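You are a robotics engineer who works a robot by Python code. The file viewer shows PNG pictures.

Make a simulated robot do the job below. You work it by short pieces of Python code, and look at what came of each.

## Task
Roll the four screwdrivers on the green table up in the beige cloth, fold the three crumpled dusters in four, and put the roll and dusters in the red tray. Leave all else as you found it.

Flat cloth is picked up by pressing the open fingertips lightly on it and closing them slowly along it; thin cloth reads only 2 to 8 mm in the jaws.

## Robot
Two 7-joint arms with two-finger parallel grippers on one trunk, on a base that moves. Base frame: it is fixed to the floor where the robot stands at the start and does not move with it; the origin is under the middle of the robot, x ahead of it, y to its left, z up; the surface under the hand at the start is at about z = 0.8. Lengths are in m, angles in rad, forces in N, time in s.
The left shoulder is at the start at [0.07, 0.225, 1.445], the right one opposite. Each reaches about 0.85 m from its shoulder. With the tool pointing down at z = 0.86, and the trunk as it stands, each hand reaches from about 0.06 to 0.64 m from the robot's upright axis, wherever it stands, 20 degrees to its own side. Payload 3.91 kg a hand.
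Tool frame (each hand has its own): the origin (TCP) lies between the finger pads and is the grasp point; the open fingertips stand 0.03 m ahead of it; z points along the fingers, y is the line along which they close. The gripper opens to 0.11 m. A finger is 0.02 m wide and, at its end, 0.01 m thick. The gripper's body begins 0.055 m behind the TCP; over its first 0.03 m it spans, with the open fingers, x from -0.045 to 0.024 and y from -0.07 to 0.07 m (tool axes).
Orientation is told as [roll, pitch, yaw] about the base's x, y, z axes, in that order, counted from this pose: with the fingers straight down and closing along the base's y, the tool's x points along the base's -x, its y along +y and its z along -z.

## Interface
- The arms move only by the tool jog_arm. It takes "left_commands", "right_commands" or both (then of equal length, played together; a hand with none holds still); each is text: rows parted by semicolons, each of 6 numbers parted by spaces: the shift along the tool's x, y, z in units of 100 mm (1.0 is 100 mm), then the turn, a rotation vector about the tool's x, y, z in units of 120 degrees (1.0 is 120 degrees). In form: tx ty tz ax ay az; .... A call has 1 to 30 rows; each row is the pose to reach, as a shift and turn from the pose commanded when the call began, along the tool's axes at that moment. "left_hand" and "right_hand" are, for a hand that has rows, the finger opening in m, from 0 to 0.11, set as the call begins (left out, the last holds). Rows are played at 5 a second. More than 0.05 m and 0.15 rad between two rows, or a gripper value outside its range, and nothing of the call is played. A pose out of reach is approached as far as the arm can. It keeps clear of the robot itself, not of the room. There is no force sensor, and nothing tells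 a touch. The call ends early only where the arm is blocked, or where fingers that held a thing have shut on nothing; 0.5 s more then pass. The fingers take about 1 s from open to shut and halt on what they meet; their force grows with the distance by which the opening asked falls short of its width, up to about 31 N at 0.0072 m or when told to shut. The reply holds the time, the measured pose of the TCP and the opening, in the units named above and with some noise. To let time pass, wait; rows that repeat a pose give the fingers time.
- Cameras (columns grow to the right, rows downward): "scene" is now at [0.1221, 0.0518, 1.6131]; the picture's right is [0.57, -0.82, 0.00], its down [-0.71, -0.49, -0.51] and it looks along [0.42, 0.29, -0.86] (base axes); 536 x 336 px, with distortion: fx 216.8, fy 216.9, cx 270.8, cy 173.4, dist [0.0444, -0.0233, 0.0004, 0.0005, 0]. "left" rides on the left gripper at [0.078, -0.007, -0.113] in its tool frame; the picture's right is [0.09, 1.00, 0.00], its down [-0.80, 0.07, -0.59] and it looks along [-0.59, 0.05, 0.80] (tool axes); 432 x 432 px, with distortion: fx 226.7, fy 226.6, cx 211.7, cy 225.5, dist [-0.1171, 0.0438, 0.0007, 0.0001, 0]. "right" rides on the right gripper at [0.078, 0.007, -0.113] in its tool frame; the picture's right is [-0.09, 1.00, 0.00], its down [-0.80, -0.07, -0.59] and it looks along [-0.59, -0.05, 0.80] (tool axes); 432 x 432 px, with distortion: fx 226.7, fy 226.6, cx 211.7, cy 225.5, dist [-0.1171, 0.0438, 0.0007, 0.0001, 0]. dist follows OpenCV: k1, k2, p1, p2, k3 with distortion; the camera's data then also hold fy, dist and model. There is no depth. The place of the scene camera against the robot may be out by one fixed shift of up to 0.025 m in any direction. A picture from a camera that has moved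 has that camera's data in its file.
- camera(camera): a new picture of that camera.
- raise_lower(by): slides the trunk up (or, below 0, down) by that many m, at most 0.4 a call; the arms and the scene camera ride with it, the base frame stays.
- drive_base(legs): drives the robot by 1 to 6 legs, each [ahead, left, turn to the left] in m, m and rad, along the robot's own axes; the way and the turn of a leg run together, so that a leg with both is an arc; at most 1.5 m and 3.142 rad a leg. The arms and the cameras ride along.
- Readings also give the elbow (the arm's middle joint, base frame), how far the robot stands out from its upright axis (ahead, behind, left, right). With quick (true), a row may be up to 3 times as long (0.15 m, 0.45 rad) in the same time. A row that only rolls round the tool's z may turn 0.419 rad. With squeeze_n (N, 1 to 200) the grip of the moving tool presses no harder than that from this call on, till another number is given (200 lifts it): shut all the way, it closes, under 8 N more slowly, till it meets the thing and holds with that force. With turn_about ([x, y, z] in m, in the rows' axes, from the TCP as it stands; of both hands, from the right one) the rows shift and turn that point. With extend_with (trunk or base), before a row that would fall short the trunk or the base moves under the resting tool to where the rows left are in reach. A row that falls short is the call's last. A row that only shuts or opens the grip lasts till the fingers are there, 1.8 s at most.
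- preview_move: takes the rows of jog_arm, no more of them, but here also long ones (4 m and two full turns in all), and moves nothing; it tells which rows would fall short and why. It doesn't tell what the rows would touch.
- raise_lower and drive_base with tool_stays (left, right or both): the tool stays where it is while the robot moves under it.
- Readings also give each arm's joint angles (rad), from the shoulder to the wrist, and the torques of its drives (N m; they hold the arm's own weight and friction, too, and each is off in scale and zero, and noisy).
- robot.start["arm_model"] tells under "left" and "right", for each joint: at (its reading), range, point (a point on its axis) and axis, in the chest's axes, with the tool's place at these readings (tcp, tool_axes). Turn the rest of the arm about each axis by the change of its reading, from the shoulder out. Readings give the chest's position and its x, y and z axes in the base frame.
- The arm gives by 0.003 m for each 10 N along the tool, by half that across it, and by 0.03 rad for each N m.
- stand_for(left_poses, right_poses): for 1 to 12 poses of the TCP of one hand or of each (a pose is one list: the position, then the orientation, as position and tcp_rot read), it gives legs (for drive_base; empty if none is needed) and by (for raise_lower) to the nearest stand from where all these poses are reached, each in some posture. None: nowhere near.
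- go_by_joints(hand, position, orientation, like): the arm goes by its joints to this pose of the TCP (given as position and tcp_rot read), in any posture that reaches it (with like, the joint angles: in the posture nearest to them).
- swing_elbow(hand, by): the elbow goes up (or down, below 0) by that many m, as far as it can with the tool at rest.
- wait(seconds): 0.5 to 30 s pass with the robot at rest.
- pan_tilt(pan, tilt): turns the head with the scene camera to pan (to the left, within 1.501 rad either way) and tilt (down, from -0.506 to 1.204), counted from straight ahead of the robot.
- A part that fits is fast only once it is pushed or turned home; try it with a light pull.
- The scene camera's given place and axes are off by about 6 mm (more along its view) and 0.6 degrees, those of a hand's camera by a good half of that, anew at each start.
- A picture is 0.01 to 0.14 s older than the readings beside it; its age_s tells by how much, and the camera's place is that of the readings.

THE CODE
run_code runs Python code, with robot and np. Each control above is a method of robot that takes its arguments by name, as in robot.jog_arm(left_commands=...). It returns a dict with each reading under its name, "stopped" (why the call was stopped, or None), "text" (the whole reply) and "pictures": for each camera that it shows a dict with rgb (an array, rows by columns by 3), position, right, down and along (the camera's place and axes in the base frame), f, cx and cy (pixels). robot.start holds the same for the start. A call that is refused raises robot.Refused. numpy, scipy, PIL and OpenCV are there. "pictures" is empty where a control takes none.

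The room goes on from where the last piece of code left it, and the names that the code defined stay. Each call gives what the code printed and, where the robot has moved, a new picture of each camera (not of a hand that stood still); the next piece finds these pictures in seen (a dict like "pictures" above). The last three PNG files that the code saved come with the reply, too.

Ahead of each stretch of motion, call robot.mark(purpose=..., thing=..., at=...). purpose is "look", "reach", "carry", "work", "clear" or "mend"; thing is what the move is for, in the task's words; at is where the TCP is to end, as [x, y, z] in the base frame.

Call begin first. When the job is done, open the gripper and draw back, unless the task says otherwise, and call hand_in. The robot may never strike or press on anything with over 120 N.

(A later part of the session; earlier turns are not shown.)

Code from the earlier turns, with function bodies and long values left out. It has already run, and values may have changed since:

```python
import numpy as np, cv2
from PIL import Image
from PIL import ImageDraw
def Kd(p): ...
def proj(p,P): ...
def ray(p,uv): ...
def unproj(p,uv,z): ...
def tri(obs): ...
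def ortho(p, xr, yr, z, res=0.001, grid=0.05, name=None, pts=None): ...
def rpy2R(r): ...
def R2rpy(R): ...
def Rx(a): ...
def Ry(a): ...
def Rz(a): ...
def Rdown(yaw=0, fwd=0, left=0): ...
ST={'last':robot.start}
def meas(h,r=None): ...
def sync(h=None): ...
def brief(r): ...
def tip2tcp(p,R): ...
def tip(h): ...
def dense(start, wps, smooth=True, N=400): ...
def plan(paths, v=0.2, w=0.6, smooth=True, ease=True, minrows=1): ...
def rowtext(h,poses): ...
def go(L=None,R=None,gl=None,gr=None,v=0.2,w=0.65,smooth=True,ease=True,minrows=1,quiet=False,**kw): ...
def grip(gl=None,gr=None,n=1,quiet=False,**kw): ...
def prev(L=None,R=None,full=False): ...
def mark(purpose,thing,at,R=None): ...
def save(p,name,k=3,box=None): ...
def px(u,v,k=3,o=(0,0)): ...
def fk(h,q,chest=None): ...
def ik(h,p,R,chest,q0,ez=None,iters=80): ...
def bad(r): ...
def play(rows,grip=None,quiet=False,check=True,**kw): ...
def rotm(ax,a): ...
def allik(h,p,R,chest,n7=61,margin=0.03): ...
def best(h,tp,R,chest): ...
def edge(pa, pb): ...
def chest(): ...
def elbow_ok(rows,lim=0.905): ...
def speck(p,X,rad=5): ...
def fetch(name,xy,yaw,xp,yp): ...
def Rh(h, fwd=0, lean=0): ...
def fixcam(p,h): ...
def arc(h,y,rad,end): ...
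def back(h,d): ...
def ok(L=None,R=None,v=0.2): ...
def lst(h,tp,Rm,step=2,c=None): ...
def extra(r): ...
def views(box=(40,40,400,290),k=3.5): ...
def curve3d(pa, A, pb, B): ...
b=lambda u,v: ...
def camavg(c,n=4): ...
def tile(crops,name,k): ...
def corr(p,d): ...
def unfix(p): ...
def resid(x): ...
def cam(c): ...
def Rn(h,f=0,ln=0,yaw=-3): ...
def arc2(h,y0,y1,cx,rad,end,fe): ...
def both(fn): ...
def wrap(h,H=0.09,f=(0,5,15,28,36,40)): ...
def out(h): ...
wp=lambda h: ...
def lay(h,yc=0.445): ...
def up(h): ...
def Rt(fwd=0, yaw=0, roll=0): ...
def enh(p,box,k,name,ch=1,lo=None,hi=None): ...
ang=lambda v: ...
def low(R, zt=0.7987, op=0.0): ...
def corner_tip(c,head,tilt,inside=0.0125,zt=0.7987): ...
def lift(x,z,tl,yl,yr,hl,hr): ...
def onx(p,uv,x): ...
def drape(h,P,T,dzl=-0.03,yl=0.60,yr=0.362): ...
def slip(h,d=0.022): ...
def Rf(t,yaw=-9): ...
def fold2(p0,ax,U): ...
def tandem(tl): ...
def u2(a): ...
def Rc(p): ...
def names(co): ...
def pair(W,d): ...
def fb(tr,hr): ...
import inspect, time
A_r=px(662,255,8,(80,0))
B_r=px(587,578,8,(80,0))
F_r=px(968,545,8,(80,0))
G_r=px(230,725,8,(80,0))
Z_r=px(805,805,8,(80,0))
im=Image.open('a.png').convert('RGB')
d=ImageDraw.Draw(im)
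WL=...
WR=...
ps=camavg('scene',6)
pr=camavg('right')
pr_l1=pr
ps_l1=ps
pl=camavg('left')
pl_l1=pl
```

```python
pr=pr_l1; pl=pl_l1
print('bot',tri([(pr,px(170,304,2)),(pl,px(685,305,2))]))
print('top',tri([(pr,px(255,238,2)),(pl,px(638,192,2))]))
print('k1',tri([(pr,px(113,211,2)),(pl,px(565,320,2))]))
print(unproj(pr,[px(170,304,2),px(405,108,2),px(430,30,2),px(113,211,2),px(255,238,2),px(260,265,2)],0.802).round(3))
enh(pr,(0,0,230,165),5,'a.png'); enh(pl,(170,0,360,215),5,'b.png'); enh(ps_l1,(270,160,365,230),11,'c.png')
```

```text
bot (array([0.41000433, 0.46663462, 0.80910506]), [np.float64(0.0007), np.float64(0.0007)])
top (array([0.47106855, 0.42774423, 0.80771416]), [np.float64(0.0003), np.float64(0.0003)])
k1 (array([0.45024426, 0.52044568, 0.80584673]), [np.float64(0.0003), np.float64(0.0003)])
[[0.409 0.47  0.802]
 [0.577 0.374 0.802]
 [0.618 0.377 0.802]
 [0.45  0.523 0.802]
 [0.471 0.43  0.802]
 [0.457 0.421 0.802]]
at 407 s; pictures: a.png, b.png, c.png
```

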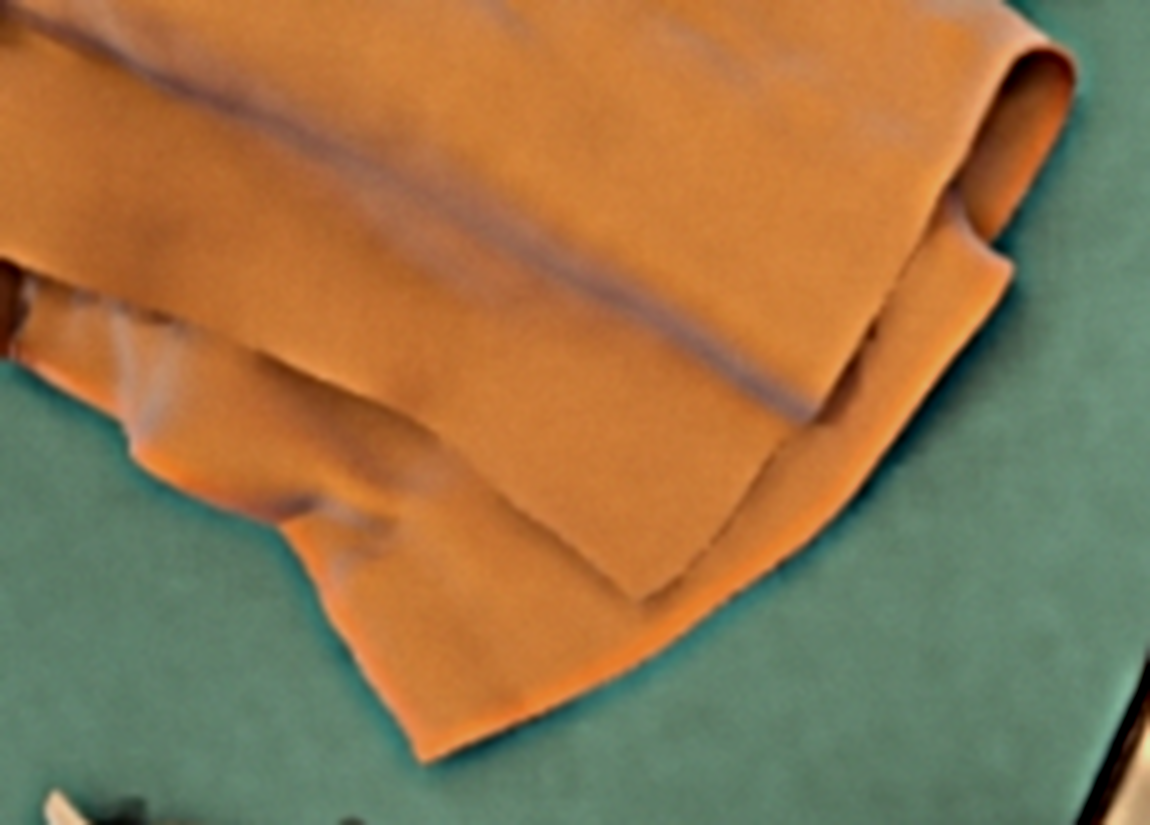

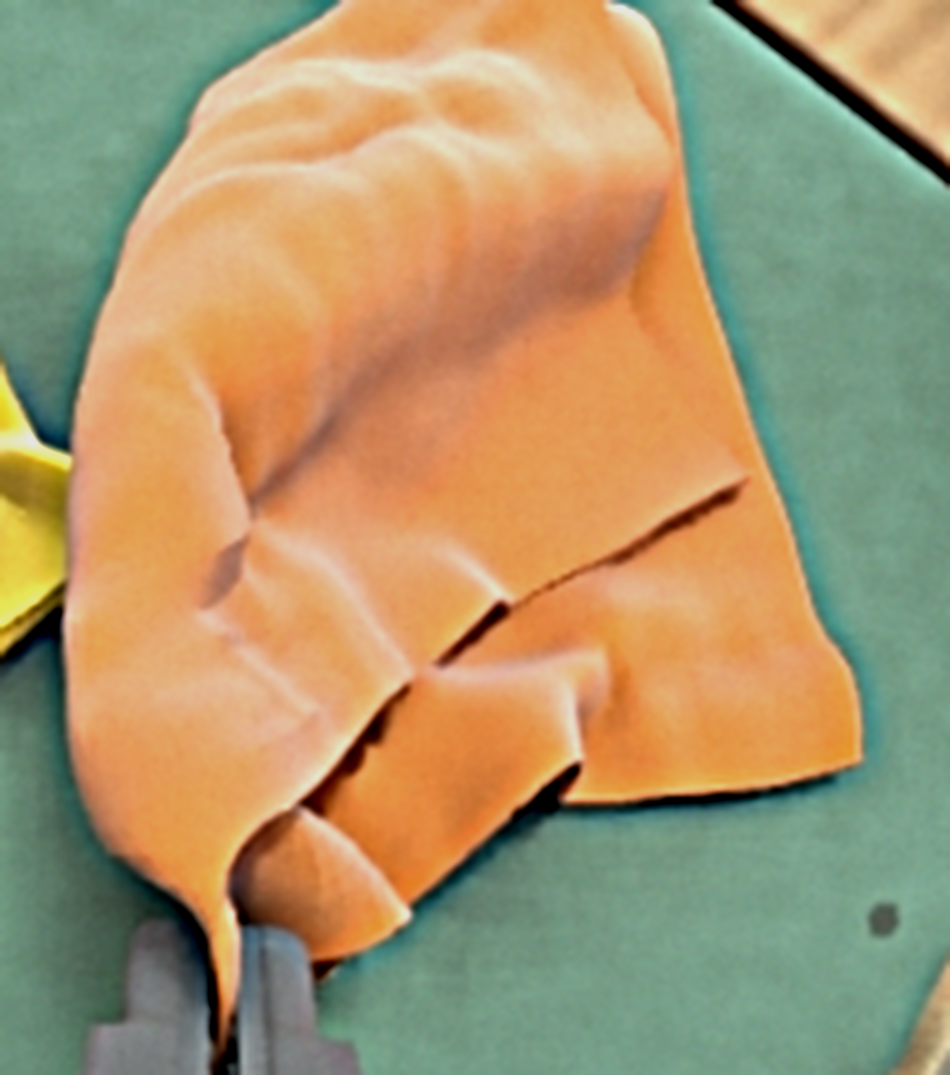

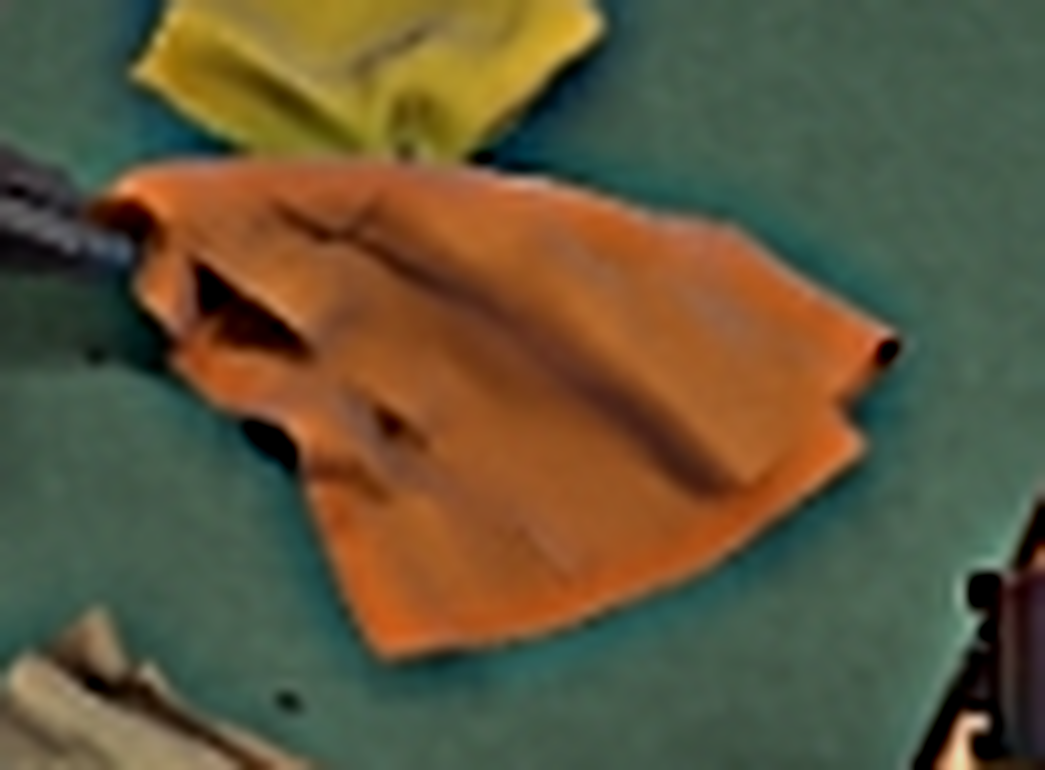

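```python
q=unproj(pr,[px(640,602,5),px(500,492,5),px(430,430,5),px(700,555,5),px(770,455,5)],0.8077); print(q.round(4))
print(ang(q[1]-q[0]),ang(q[2]-q[0]),ang(q[3]-q[0]),ang(q[4]-q[0]))
T=np.array([0.471,0.428,0.805])
for hd in (30,40,50):
    for t in (0,-10,-20):
        Rm=Rt(t,hd-90); print(hd,t,best('right',T+0.005*u2(hd),Rm,chest()),best('right',T+0.005*u2(hd),Rt(-t,hd+90),chest()))
s=lst('right',T+0.005*u2(38),Rt(-10,-52))
```

```text
[[0.4702 0.4269 0.8077]
 [0.4804 0.4687 0.8077]
 [0.4868 0.4897 0.8077]
 [0.4866 0.4167 0.8077]
 [0.5147 0.4092 0.8077]]
76.3452824328082 75.17293190435052 -31.78950991374796 -21.645001241780236
30 0 m0.14 z1.22 m0.13 z1.21
30 -10 m0.14 z1.22 m0.15 z1.22
30 -20 m0.12 z1.22 m0.11 z1.22
40 0 m0.13 z1.20 m0.14 z1.22
40 -10 m0.11 z1.22 m0.11 z1.23
40 -20    --       --   
50 0 m0.13 z1.21 m0.13 z1.20
50 -10 m0.07 z1.24 m0.07 z1.24
50 -20    --       --   
   r [ 0.73 -0.3  -0.55  0.2  -0.55 -0.9  -1.19] [0.27 0.24 1.24] 0.1
   r [ 0.61 -0.29 -0.42  0.38 -0.39 -1.04 -1.39] [0.25 0.24 1.22] 0.11
   r [ 0.55 -0.31 -0.34  0.45 -0.22 -1.1  -1.58] [0.24 0.24 1.21] 0.09
   r [ 0.52 -0.35 -0.27  0.47 -0.04 -1.12 -1.78] [0.23 0.25 1.21] 0.05
at 407 s; pictures: none, as the robot has not moved
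```

```python
T=np.array([0.4706,0.4273,0.8077]); RG=Rt(5,24,-90)
pg=T+0.006*u2(24); pg[2]=0.845
WR=[((0.47,0.39,0.895),Rt(10,24,-62)),(pg,RG)]
print(ok(R=WR))
mark('reach','orange duster second corner',pg-[0,0,0.04],RG)
r=go(R=WR,gr=0.03,v=0.18,w=0.7)
pr=camavg('right'); save(pr,'a.png',2); pr_l2=pr
pl=camavg('left'); save(pl,'b.png',2)
print((proj(pr,[T])+0.5)*2)
```

```text
OK
t 410.7 stopped: None
  left [0.452, 0.6308, 0.8817] [-0.5, 46.1, 129.7] open 0.0021 err mm [0.9, -0.7, 0.9] elbow [0.21, 0.835, 1.326] q [0.946, 0.981, -2.117, 1.389, 0.258, 0.194, -2.026]
  right [0.4728, 0.428, 0.8747] [-4.8, 0.2, 113.9] open 0.0299 err mm [-0.9, -0.7, -0.2] elbow [0.287, 0.187, 1.235] q [0.794, -0.077, -1.293, 0.738, -0.974, -0.721, 0.026]
[[450.50425099 338.08011578]]
at 411 s; pictures: scene, right, a.png, b.png
```

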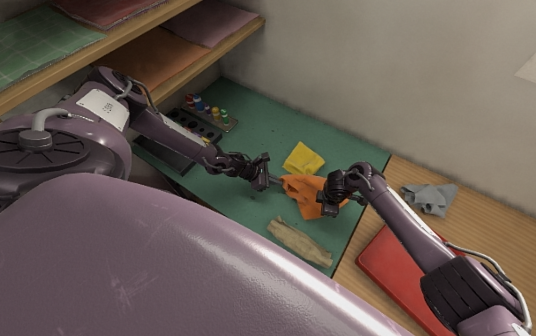

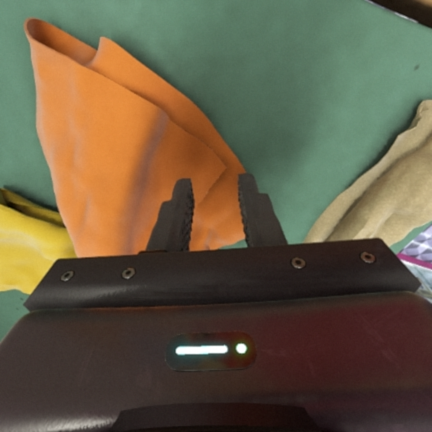

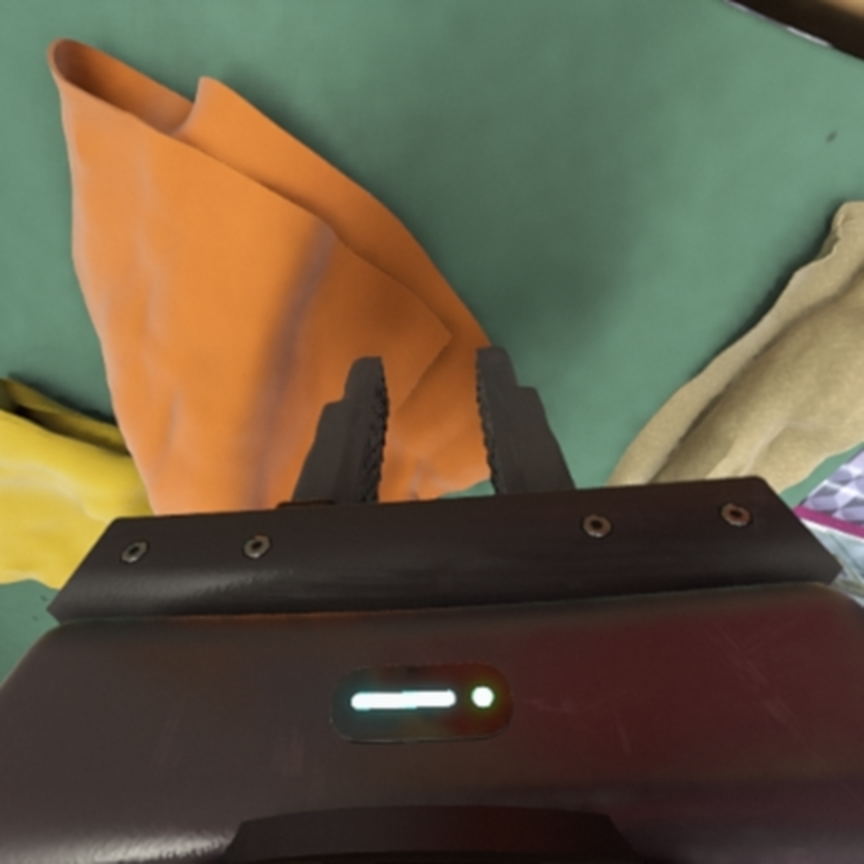

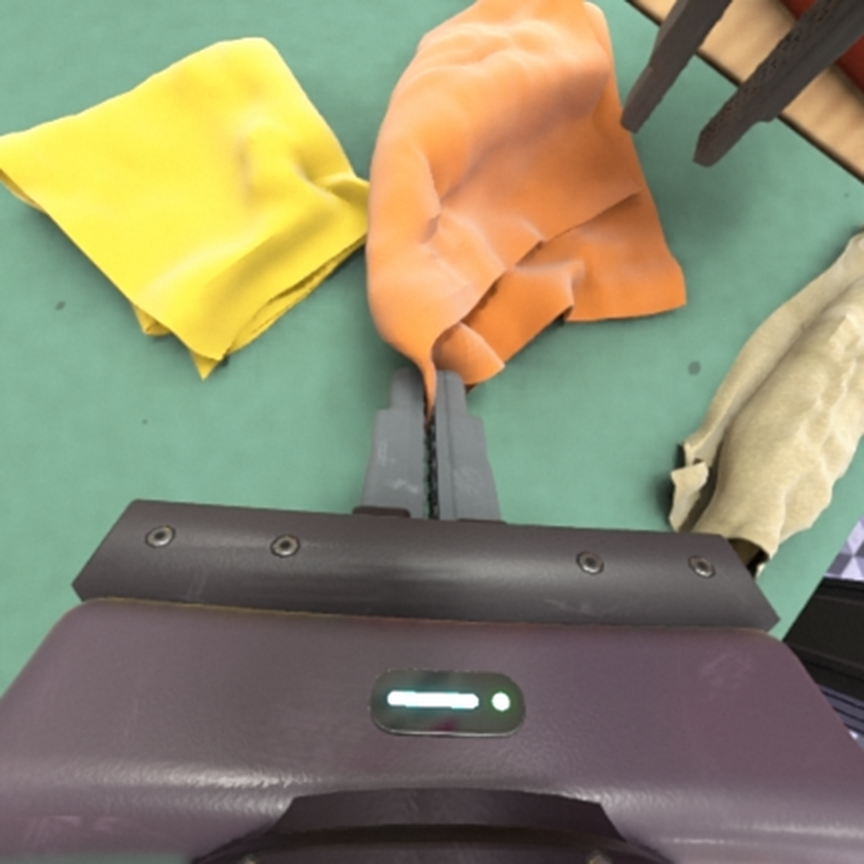

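```python
X,e=tri([(pr_l2,px(451,337,2)),(pl,px(639,192,2)),(pr_l1,px(255,238,2))]); print(X,e)
RG=Rt(1,24,-90); pg=X+0.008*u2(24); pg[2]=0.8042
print(ok(R=[(pg,RG)]))
r=go(R=[(pg,RG)],v=0.07)
pl=camavg('left'); enh(pl,(250,30,380,170),6,'a.png')
r=grip(gr=0.0,n=2,squeeze_n=12)
pl=camavg('left'); enh(pl,(250,30,380,170),6,'b.png')
pr=camavg('right'); enh(pr,(140,110,290,260),6,'c.png')
```

```text
[0.47080004 0.42738757 0.80764271] [np.float64(0.0007), np.float64(0.0001), np.float64(0.0007)]
[2] right hand would fall short: row 2 (row 2: the arm would meet the robot's body; short by 0.01 m and 0.017 rad; the last pose is in reach with the trun
Traceback (most recent call last):
  File "code184", line 4, in <module>
    r=go(R=[(pg,RG)],v=0.07)
  File "code4", line 85, in go
    return play(plan(paths,v,w,smooth,ease,minrows),g,quiet,**kw)
  File "code10", line 39, in play
    if 'every row is in reach' not in pr['text']: raise RuntimeError('preview (%d rows): '%len(idx)+pr['text'])
                                                  ^^^^^^^^^^^^^^^^^^^^^^^^^^^^^^^^^^^^^^^^^^^^^^^^^^^^^^^^^^^^^
RuntimeError: preview (5 rows): right hand would fall short: row 4, 5 (row 4: the arm would meet the robot's body; short by 0.007 m and 0.017 rad; the last pose is in reach with the trunk moved by -0.05 m; with extend_with the robot looks for a place from which the rows are in reach)
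at 411 s; pictures: scene
```

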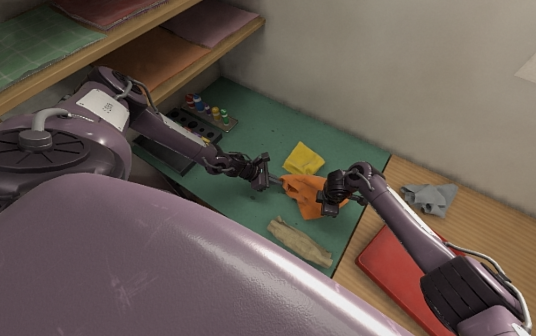

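```python
r=robot.raise_lower(by=-0.027); ST['last']=r; sync(); print(tip('left'),tip('right'))
pr=camavg('right'); pl=camavg('left'); enh(pl,(250,0,380,170),5,'a.png'); enh(pr,(140,110,290,260),6,'c.png')
print((proj(pr,[X])-[140,110]+0.5)*6)
print(ok(R=[(pg,RG)]))
```

```text
[0.46542555 0.61473925 0.83440751] [0.47525994 0.42838799 0.81830615]
[[500.96204736 445.44157118]]
OK
at 413 s; pictures: scene, right, left, a.png, c.png
```

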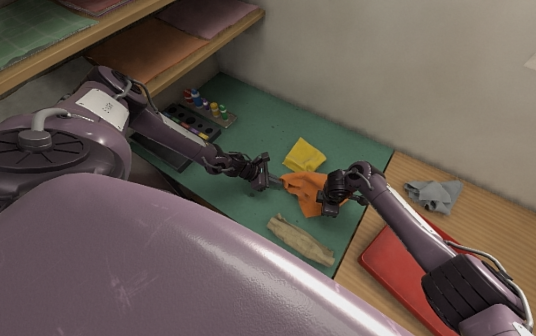

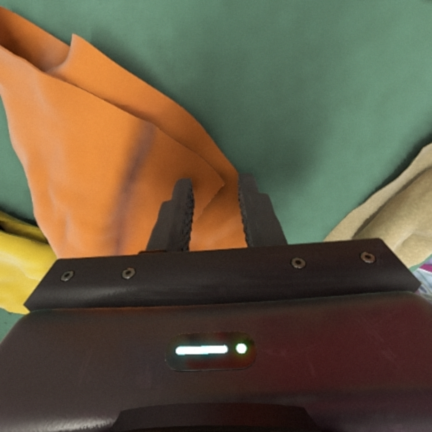

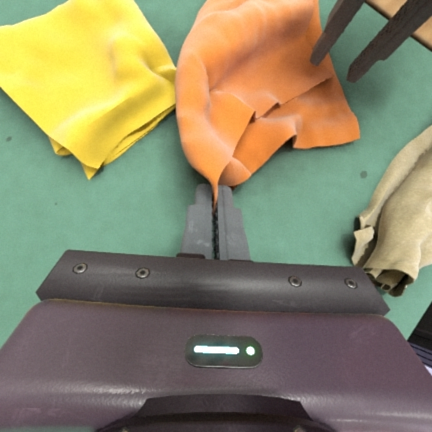

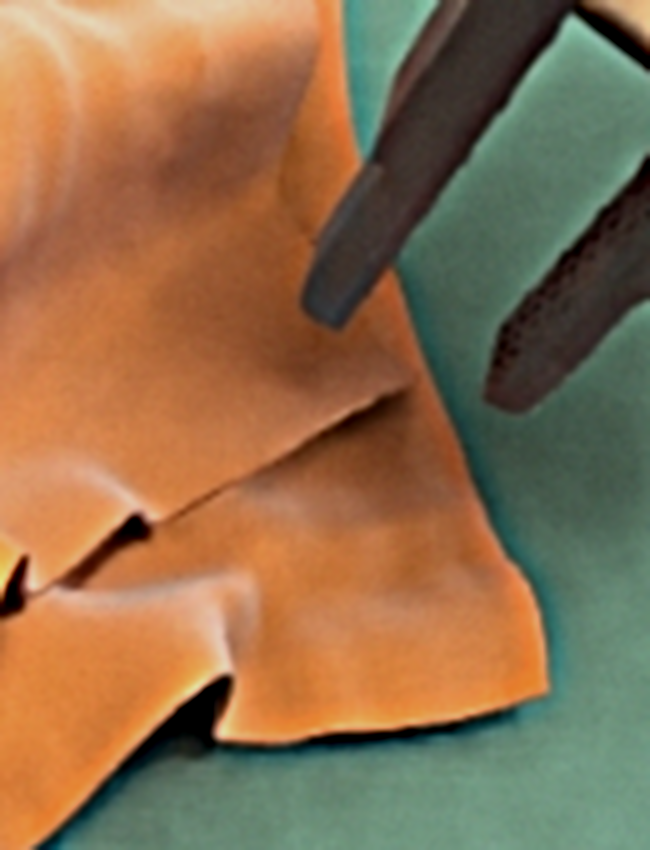

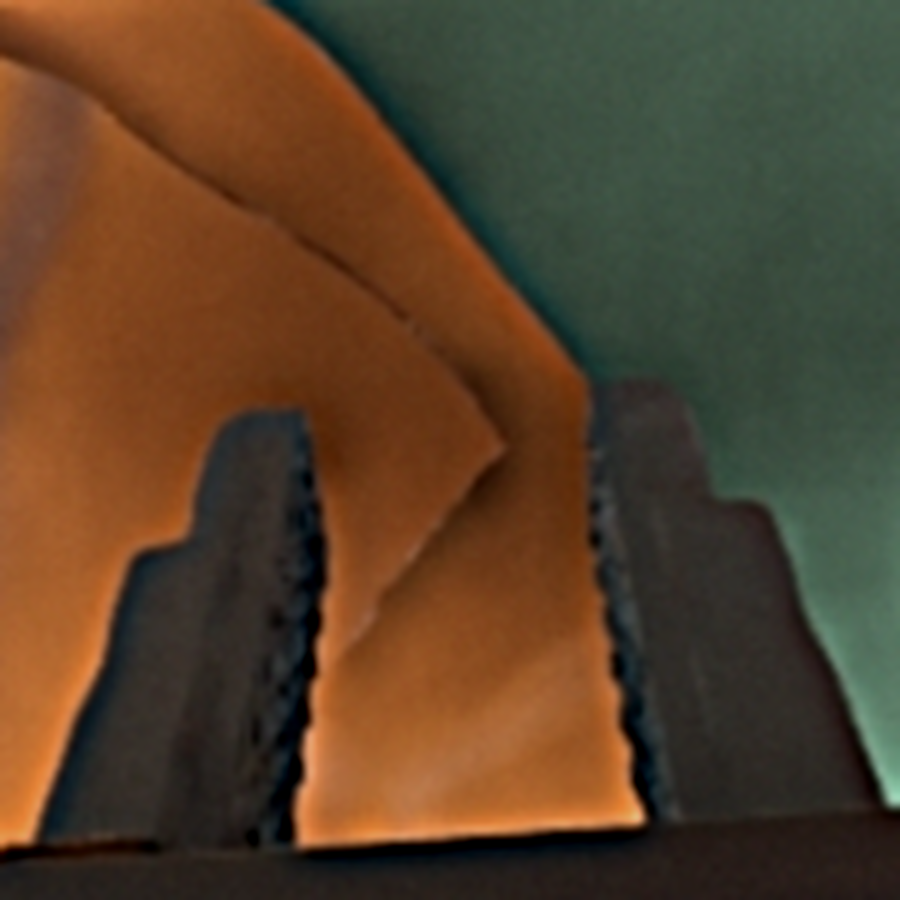

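```python
pg=X+0.009*u2(24); pg[2]=0.8045
r=go(R=[(pg,RG)],v=0.05,minrows=2)
pl=camavg('left'); enh(pl,(280,10,380,130),6,'a.png')
r=grip(gr=0.0,n=2,squeeze_n=12)
pl=camavg('left'); enh(pl,(280,10,380,130),6,'b.png')
pr=camavg('right'); enh(pr,(140,110,290,260),6,'c.png')
```

```text
t 414.3 stopped: None
  left [0.4516, 0.6311, 0.8549] [-0.5, 46.1, 129.7] open 0.0021 err mm [0.2, -0.1, -0.3] elbow [0.21, 0.835, 1.299] q [0.949, 0.983, -2.121, 1.393, 0.258, 0.192, -2.026]
  right [0.4774, 0.4308, 0.8352] [-1.2, 0.1, 114.0] open 0.0299 err mm [-1.1, -0.0, 0.7] elbow [0.289, 0.226, 1.223] q [0.838, -0.209, -1.293, 0.466, -0.97, -0.639, -0.059]
t 416.9 stopped: None
  left [0.4517, 0.6314, 0.8547] [-0.4, 46.1, 129.7] open 0.0021 err mm [0.3, 0.2, -0.5] elbow [0.21, 0.835, 1.299] q [0.949, 0.983, -2.121, 1.393, 0.26, 0.194, -2.026]
  right [0.4781, 0.4314, 0.8352] [-0.8, -0.1, 114.1] open 0.0016 err mm [-0.4, 0.6, 0.7] elbow [0.289, 0.23, 1.225] q [0.841, -0.223, -1.286, 0.438, -0.97, -0.632, -0.075]
at 417 s; pictures: scene, right, a.png, b.png, c.png
```

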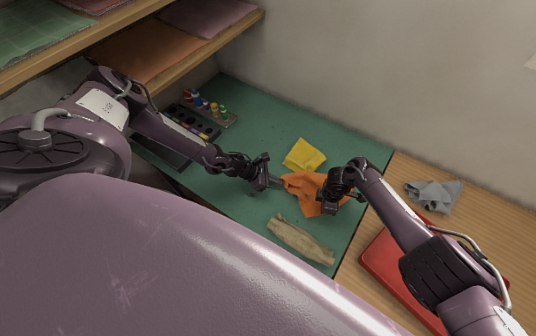

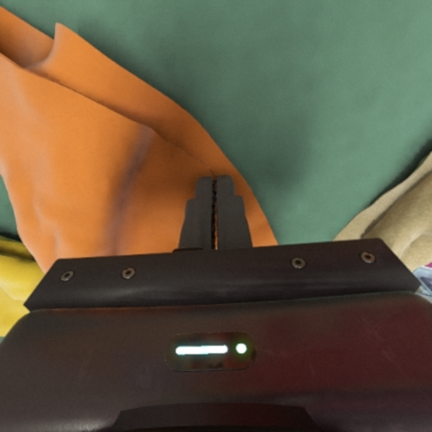

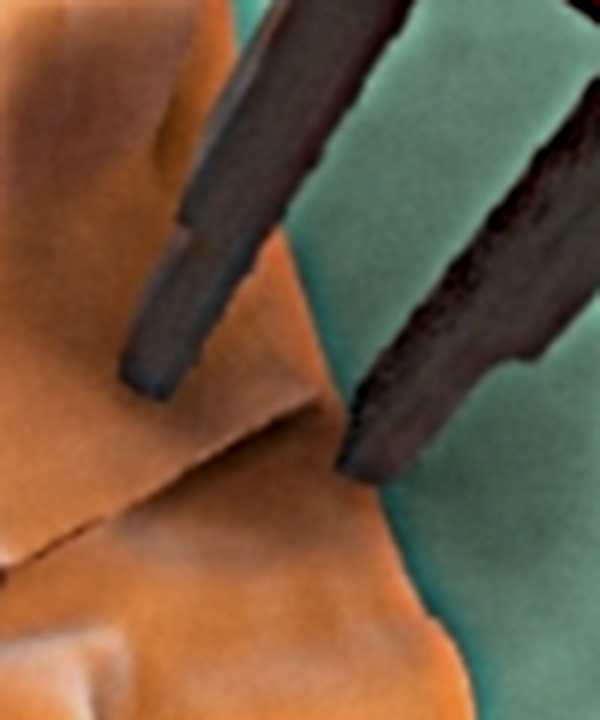

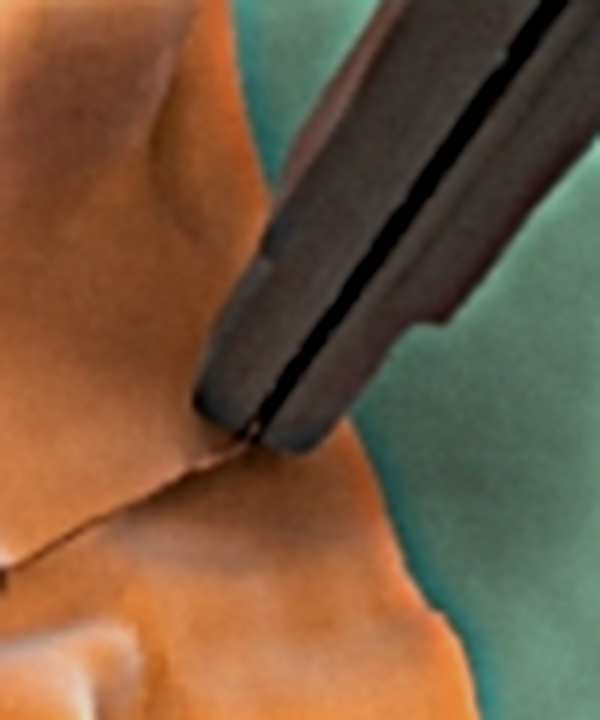

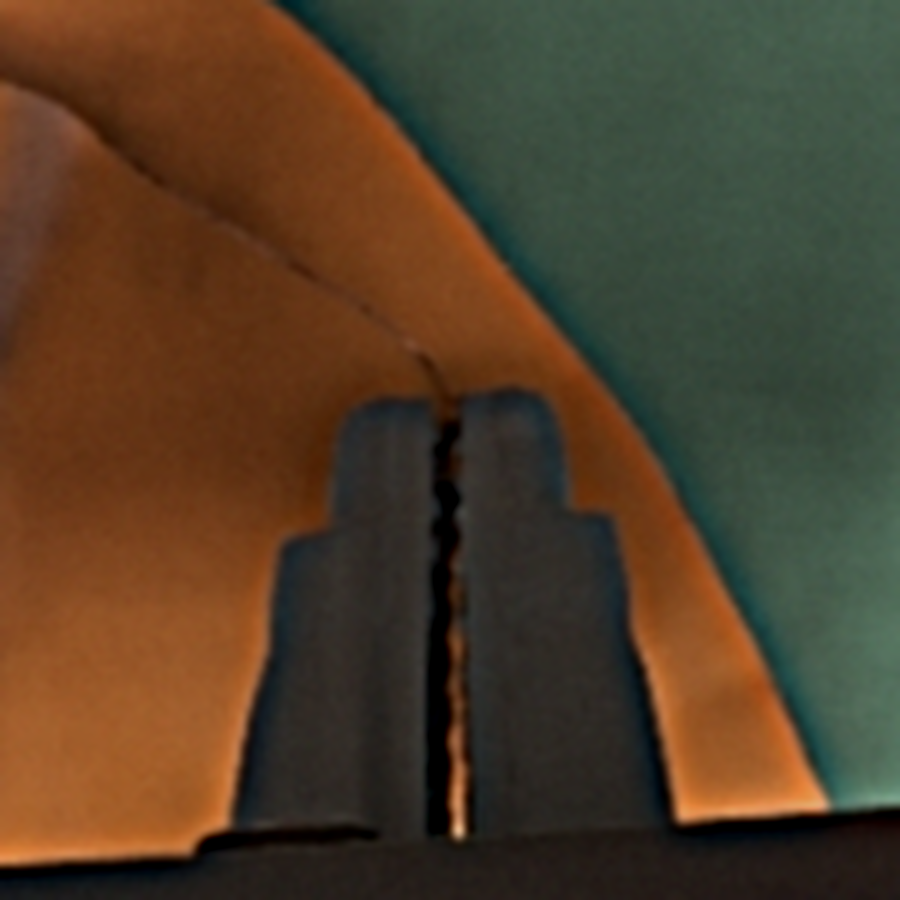

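```python
WL=[((0.462,0.605,0.87),Rt(46,-50)),((0.455,0.58,0.94),Rt(48,-48))]
WR=[((0.474,0.425,0.85),Rt(12,26,-90)),((0.46,0.395,0.93),Rt(28,30,-90))]
WL2=[((0.45,0.545,1.085),Rt(55,-45))]; WR2=[((0.45,0.345,1.085),Rt(50,35,-90))]
print(ok(L=WL+WL2,R=WR+WR2))
mark('work','orange duster',WR[-1][0],WR[-1][1])
r=go(L=WL,R=WR,gl=0,gr=0,v=0.12,squeeze_n=24)
ps=camavg('scene'); save(ps,'a.png',5,(230,120,430,280)); pr=camavg('right'); save(pr,'b.png',2)
```

```text
OK
t 419.4 stopped: None
  left [0.4402, 0.5971, 0.9595] [0.5, 48.2, 132.1] open 0.0021 err mm [0.1, 0.5, -0.6] elbow [0.17, 0.872, 1.355] q [1.14, 1.234, -2.093, 1.827, 0.091, 0.035, -2.07]
  right [0.4472, 0.3873, 0.9558] [-28.0, 0.0, 120.2] open 0.0009 err mm [-0.6, -0.7, -0.7] elbow [0.273, 0.024, 1.226] q [0.819, 0.48, -1.454, 1.702, -0.731, -0.862, 0.126]
at 419 s; pictures: scene, right, left, a.png, b.png
```

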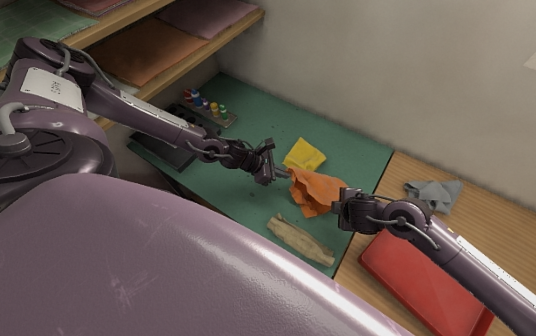

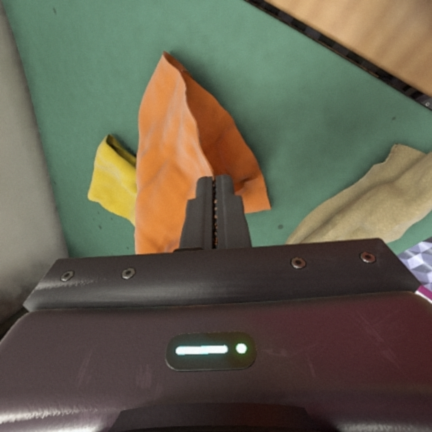

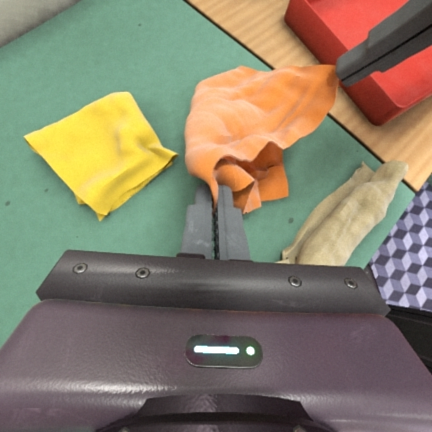

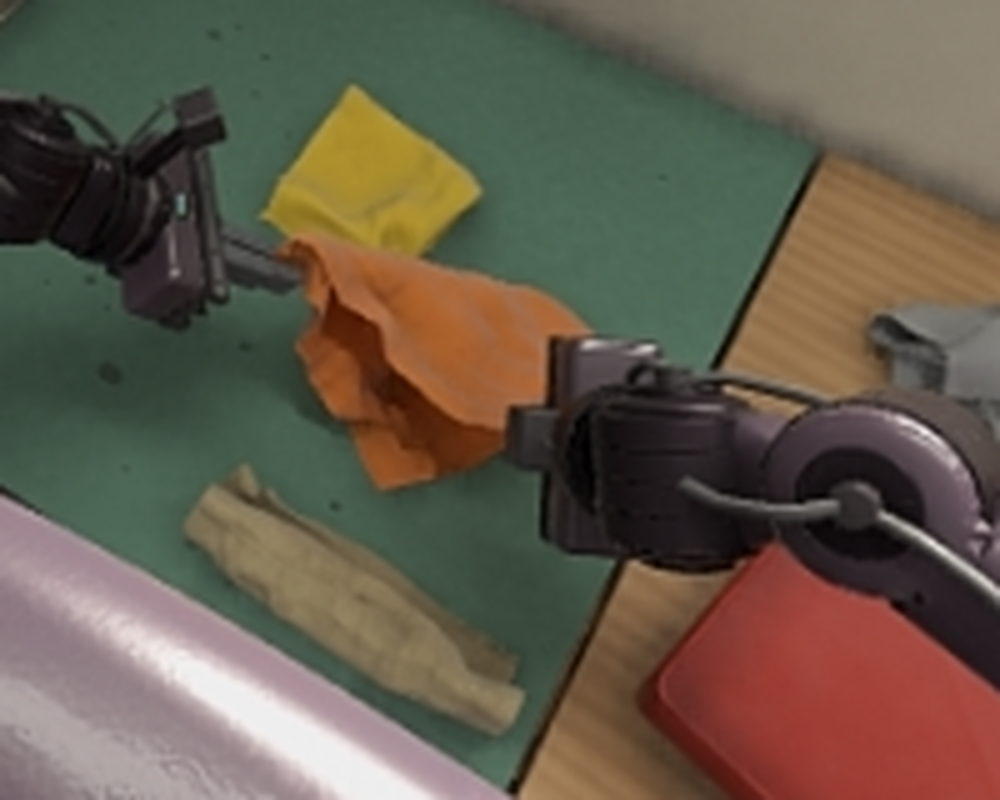

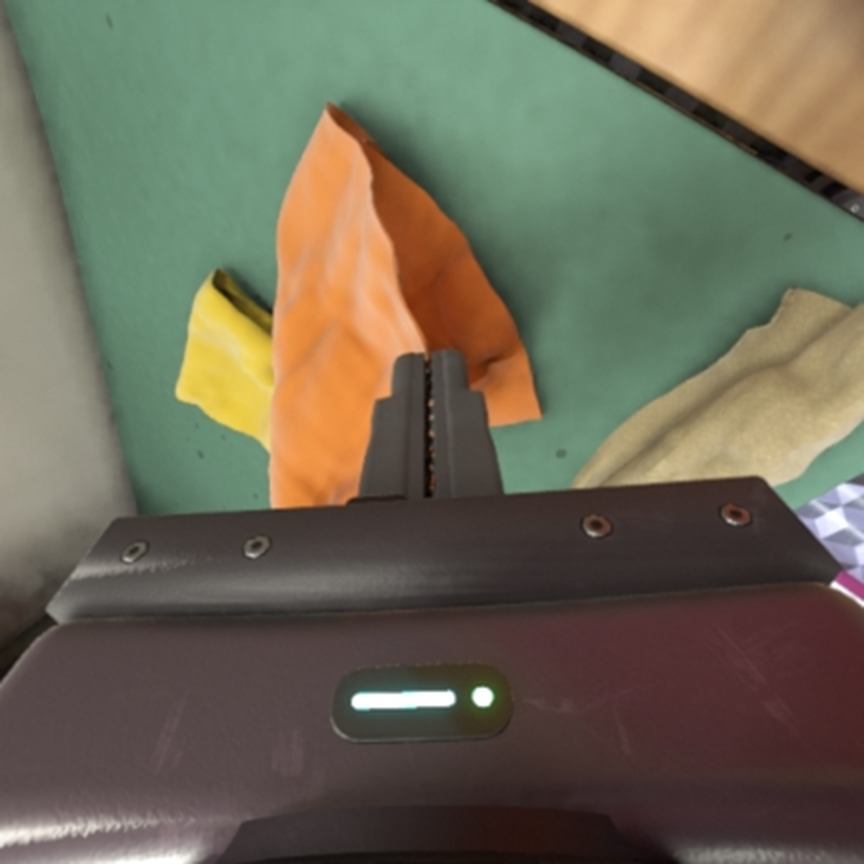

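```python
WL2=[((0.45,0.555,1.105),Rt(56,-45))]; WR2=[((0.45,0.34,1.105),Rt(52,35,-90))]
print(ok(L=WL2,R=WR2))
mark('work','orange duster',WR2[-1][0],WR2[-1][1])
r=go(L=WL2,R=WR2,v=0.13)
time.sleep(1.2)
ps=camavg('scene',6); save(ps,'a.png',5,(230,100,430,280)); pr=camavg('right'); save(pr,'b.png',2); pl=camavg('left'); save(pl,'c.png',2)
```

```text
OK
t 421.7 stopped: None
  left [0.4339, 0.5731, 1.1218] [0.6, 55.7, 135.4] open 0.0021 err mm [1.5, 0.5, 0.0] elbow [0.084, 0.895, 1.402] q [1.311, 1.578, -1.906, 2.26, -0.141, -0.047, -1.976]
  right [0.4303, 0.3252, 1.1231] [-51.9, -0.2, 125.1] open 0.0009 err mm [-0.3, -1.2, -0.4] elbow [0.209, -0.101, 1.308] q [0.915, 1.023, -1.478, 2.32, -0.272, -0.805, -0.166]
at 424 s; pictures: scene, right, left, a.png, b.png, c.png
```

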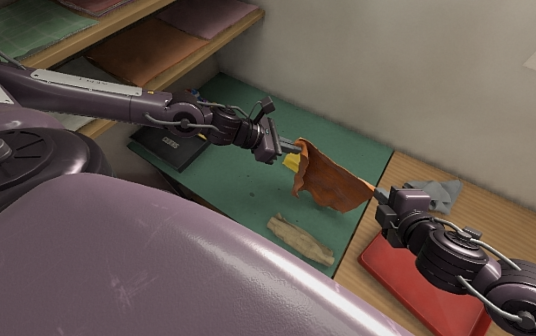

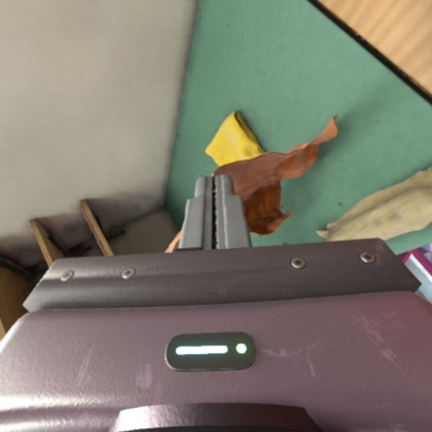

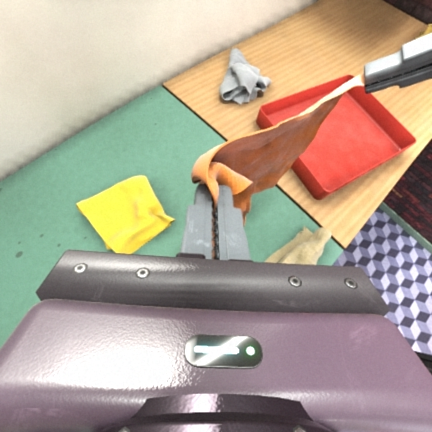

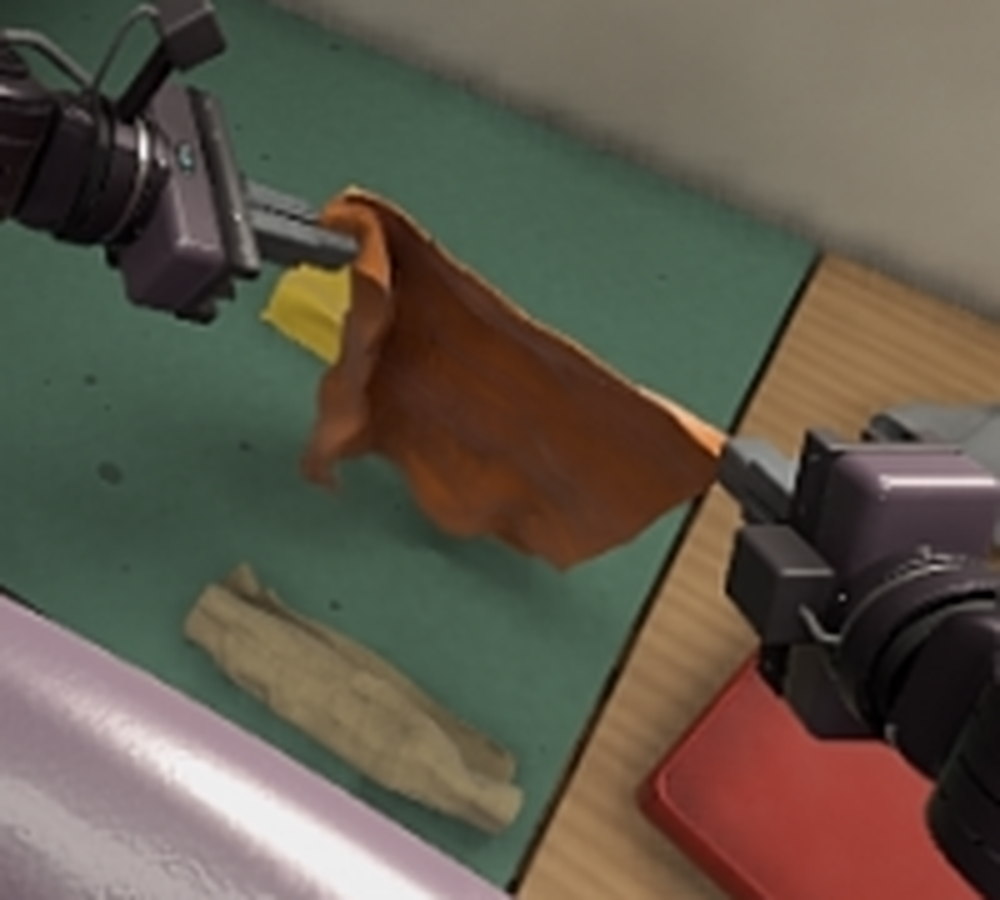

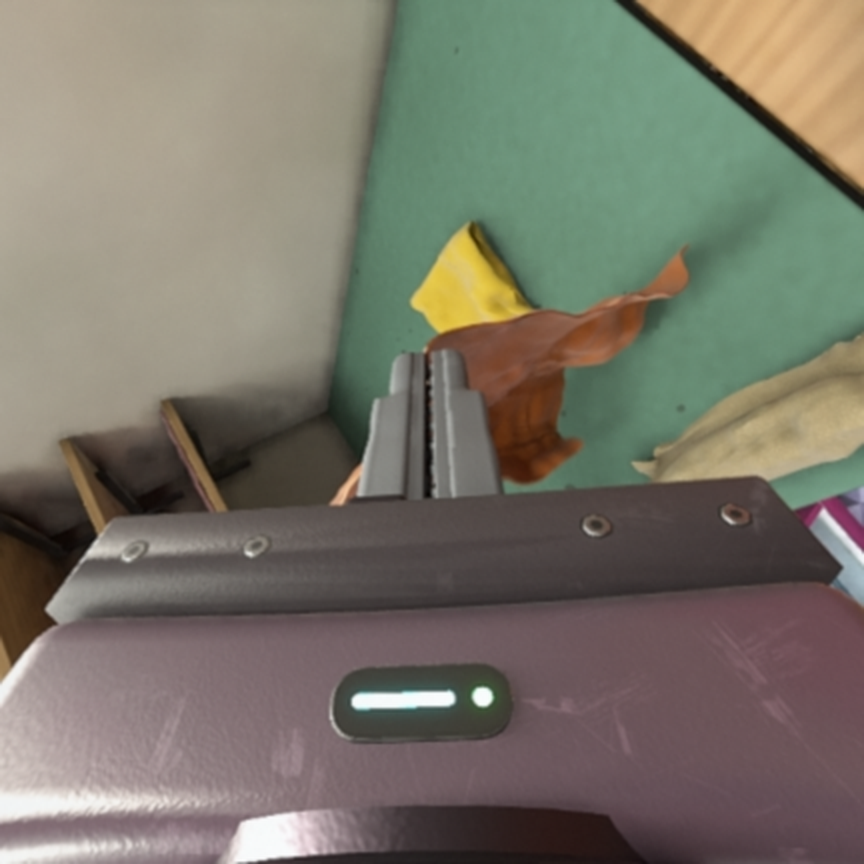

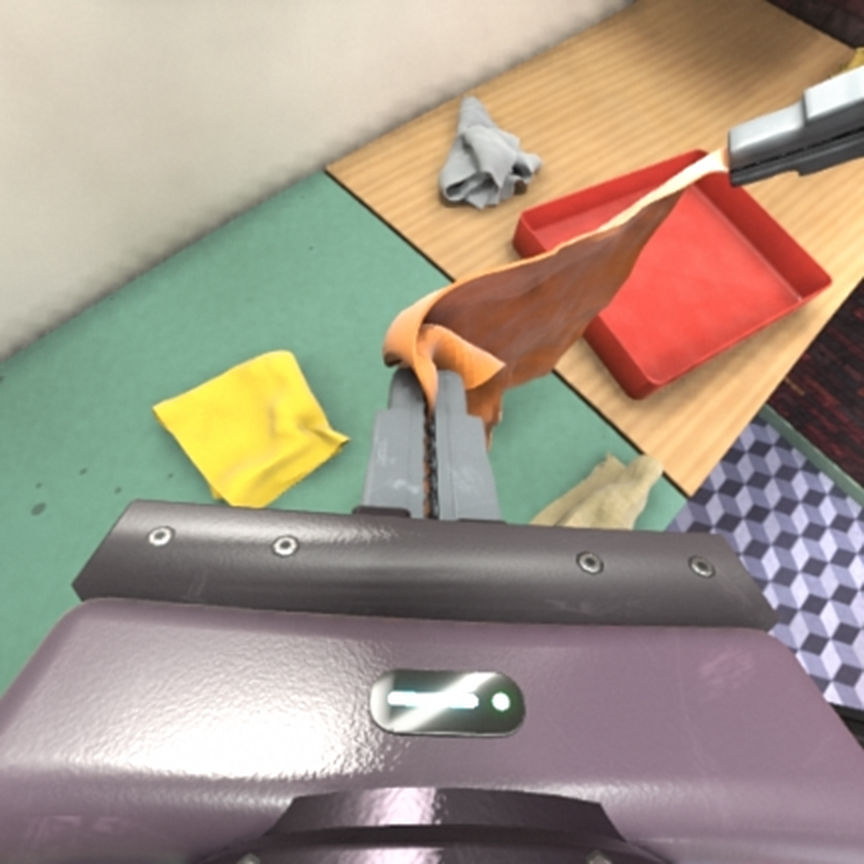

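```python
o=(230,100)
print('BR',tri([(pr,px(687,248,2)),(ps,px(565,572,5,o))]))
for uv in [(335,490),(305,465)]: print('BL',tri([(pr,px(580,440,2)),(ps,px(*uv,5,o))]))
print('BL2',tri([(pr,px(520,484,2)),(ps,px(305,465,5,o))]))
print('mid',tri([(pr,px(590,365,2)),(ps,px(460,535,5,o))]))
print('mid2',tri([(pr,px(565,375,2)),(ps,px(375,452,5,o))]))
enh(pr,(200,110,360,260),6,'b.png'); enh(ps,(280,125,385,225),9,'a.png')
```

```text
BR (array([0.47418306, 0.36316983, 0.85960772]), [np.float64(0.004), np.float64(0.004)])
BL (array([0.41676141, 0.51825056, 0.8985307 ]), [np.float64(0.0059), np.float64(0.0059)])
BL (array([0.42326407, 0.54555843, 0.87797122]), [np.float64(0.0128), np.float64(0.0128)])
BL2 (array([0.4059541 , 0.53828344, 0.95720851]), [np.float64(0.0049), np.float64(0.0049)])
mid (array([0.44351762, 0.43754265, 0.91288745]), [np.float64(0.0073), np.float64(0.0073)])
mid2 (array([0.4741569 , 0.51566099, 0.86518529]), [np.float64(0.0055), np.float64(0.0055)])
at 424 s; pictures: b.png, a.png
```

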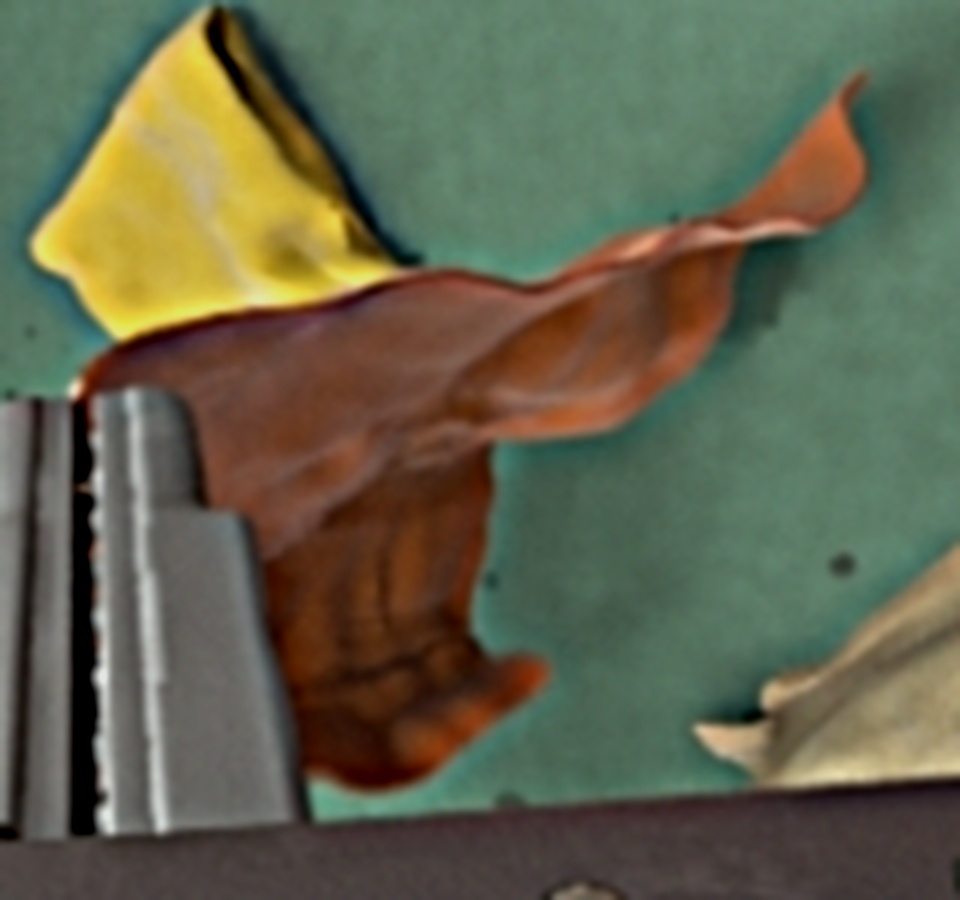

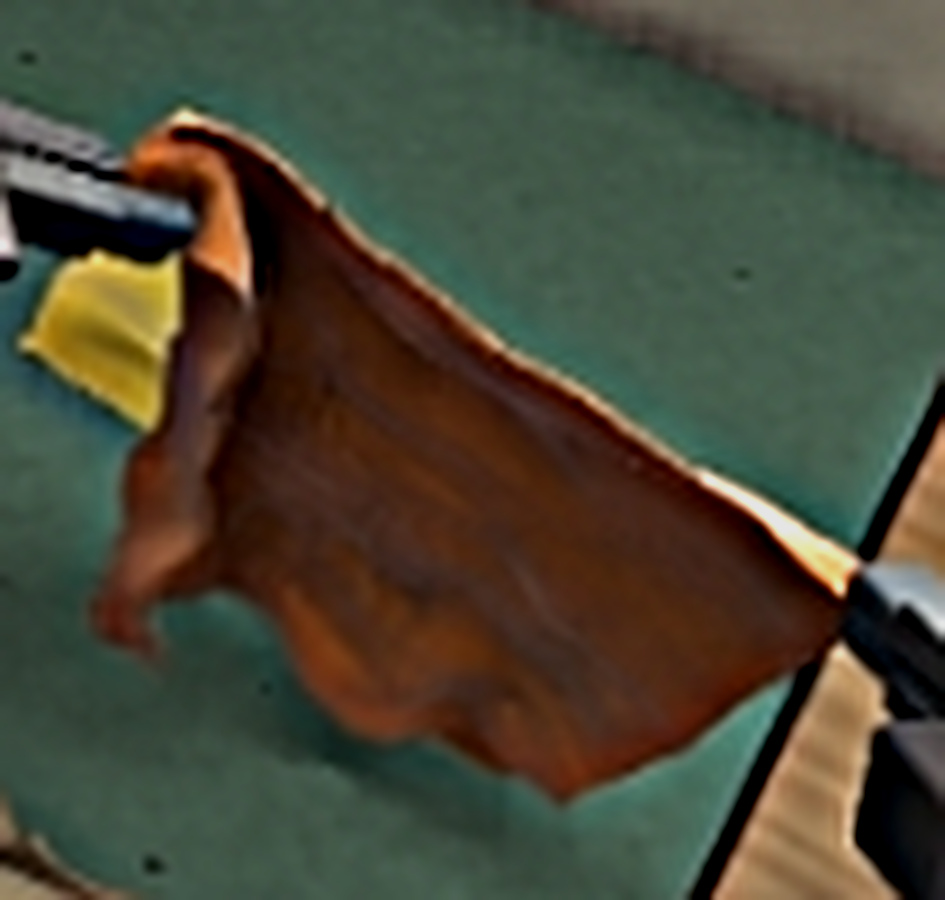

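```python
c=chest(); print(c)
for tp in [(0.43,0.56,1.075),(0.45,0.56,1.075),(0.47,0.56,1.075)]:
    print('L',tp,[ (t,h,best('left',np.array(tp),Rt(t,h),c)) for t,h in [(35,-80),(25,-80),(15,-80),(25,-100),(35,-100)]])
    print('   ',[ (t,h,best('left',np.array(tp),Rt(t,h),c+[0,0,0.03])) for t,h in [(35,-80),(25,-80),(15,-80),(25,-100),(35,-100)]])
for Rm in [Rt(30,-85),Rt(22,-85),Rt(35,-95)]:
    print(ok(L=[((0.44,0.565,1.08),Rm)],R=[((0.44,0.335,1.08),Rt(48,38,-90))]))
```

```text
[0.0043 0.3706 1.4121]
L (0.43, 0.56, 1.075) [(35, -80, 'm0.50 z1.42'), (25, -80, 'm0.29 z1.36'), (15, -80, 'm0.20 z1.38'), (25, -100, 'm0.33 z1.40'), (35, -100, 'm0.40 z1.44')]
    [(35, -80, 'm0.54 z1.39'), (25, -80, 'm0.47 z1.41'), (15, -80, 'm0.36 z1.43'), (25, -100, 'm0.46 z1.44'), (35, -100, 'm0.33 z1.41')]
L (0.45, 0.56, 1.075) [(35, -80, 'm0.50 z1.42'), (25, -80, 'm0.33 z1.37'), (15, -80, 'm0.28 z1.41'), (25, -100, 'm0.39 z1.42'), (35, -100, 'm0.40 z1.44')]
    [(35, -80, 'm0.53 z1.38'), (25, -80, 'm0.50 z1.42'), (15, -80, 'm0.42 z1.45'), (25, -100, 'm0.48 z1.45'), (35, -100, 'm0.33 z1.41')]
L (0.47, 0.56, 1.075) [(35, -80, 'm0.55 z1.42'), (25, -80, 'm0.39 z1.39'), (15, -80, 'm0.35 z1.42'), (25, -100, 'm0.44 z1.43'), (35, -100, 'm0.39 z1.44')]
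    [(35, -80, 'm0.55 z1.39'), (25, -80, 'm0.52 z1.42'), (15, -80, 'm0.47 z1.46'), (25, -100, 'm0.48 z1.45'), (35, -100, 'm0.33 z1.42')]
OK
OK
OK
at 425 s; pictures: scene
```

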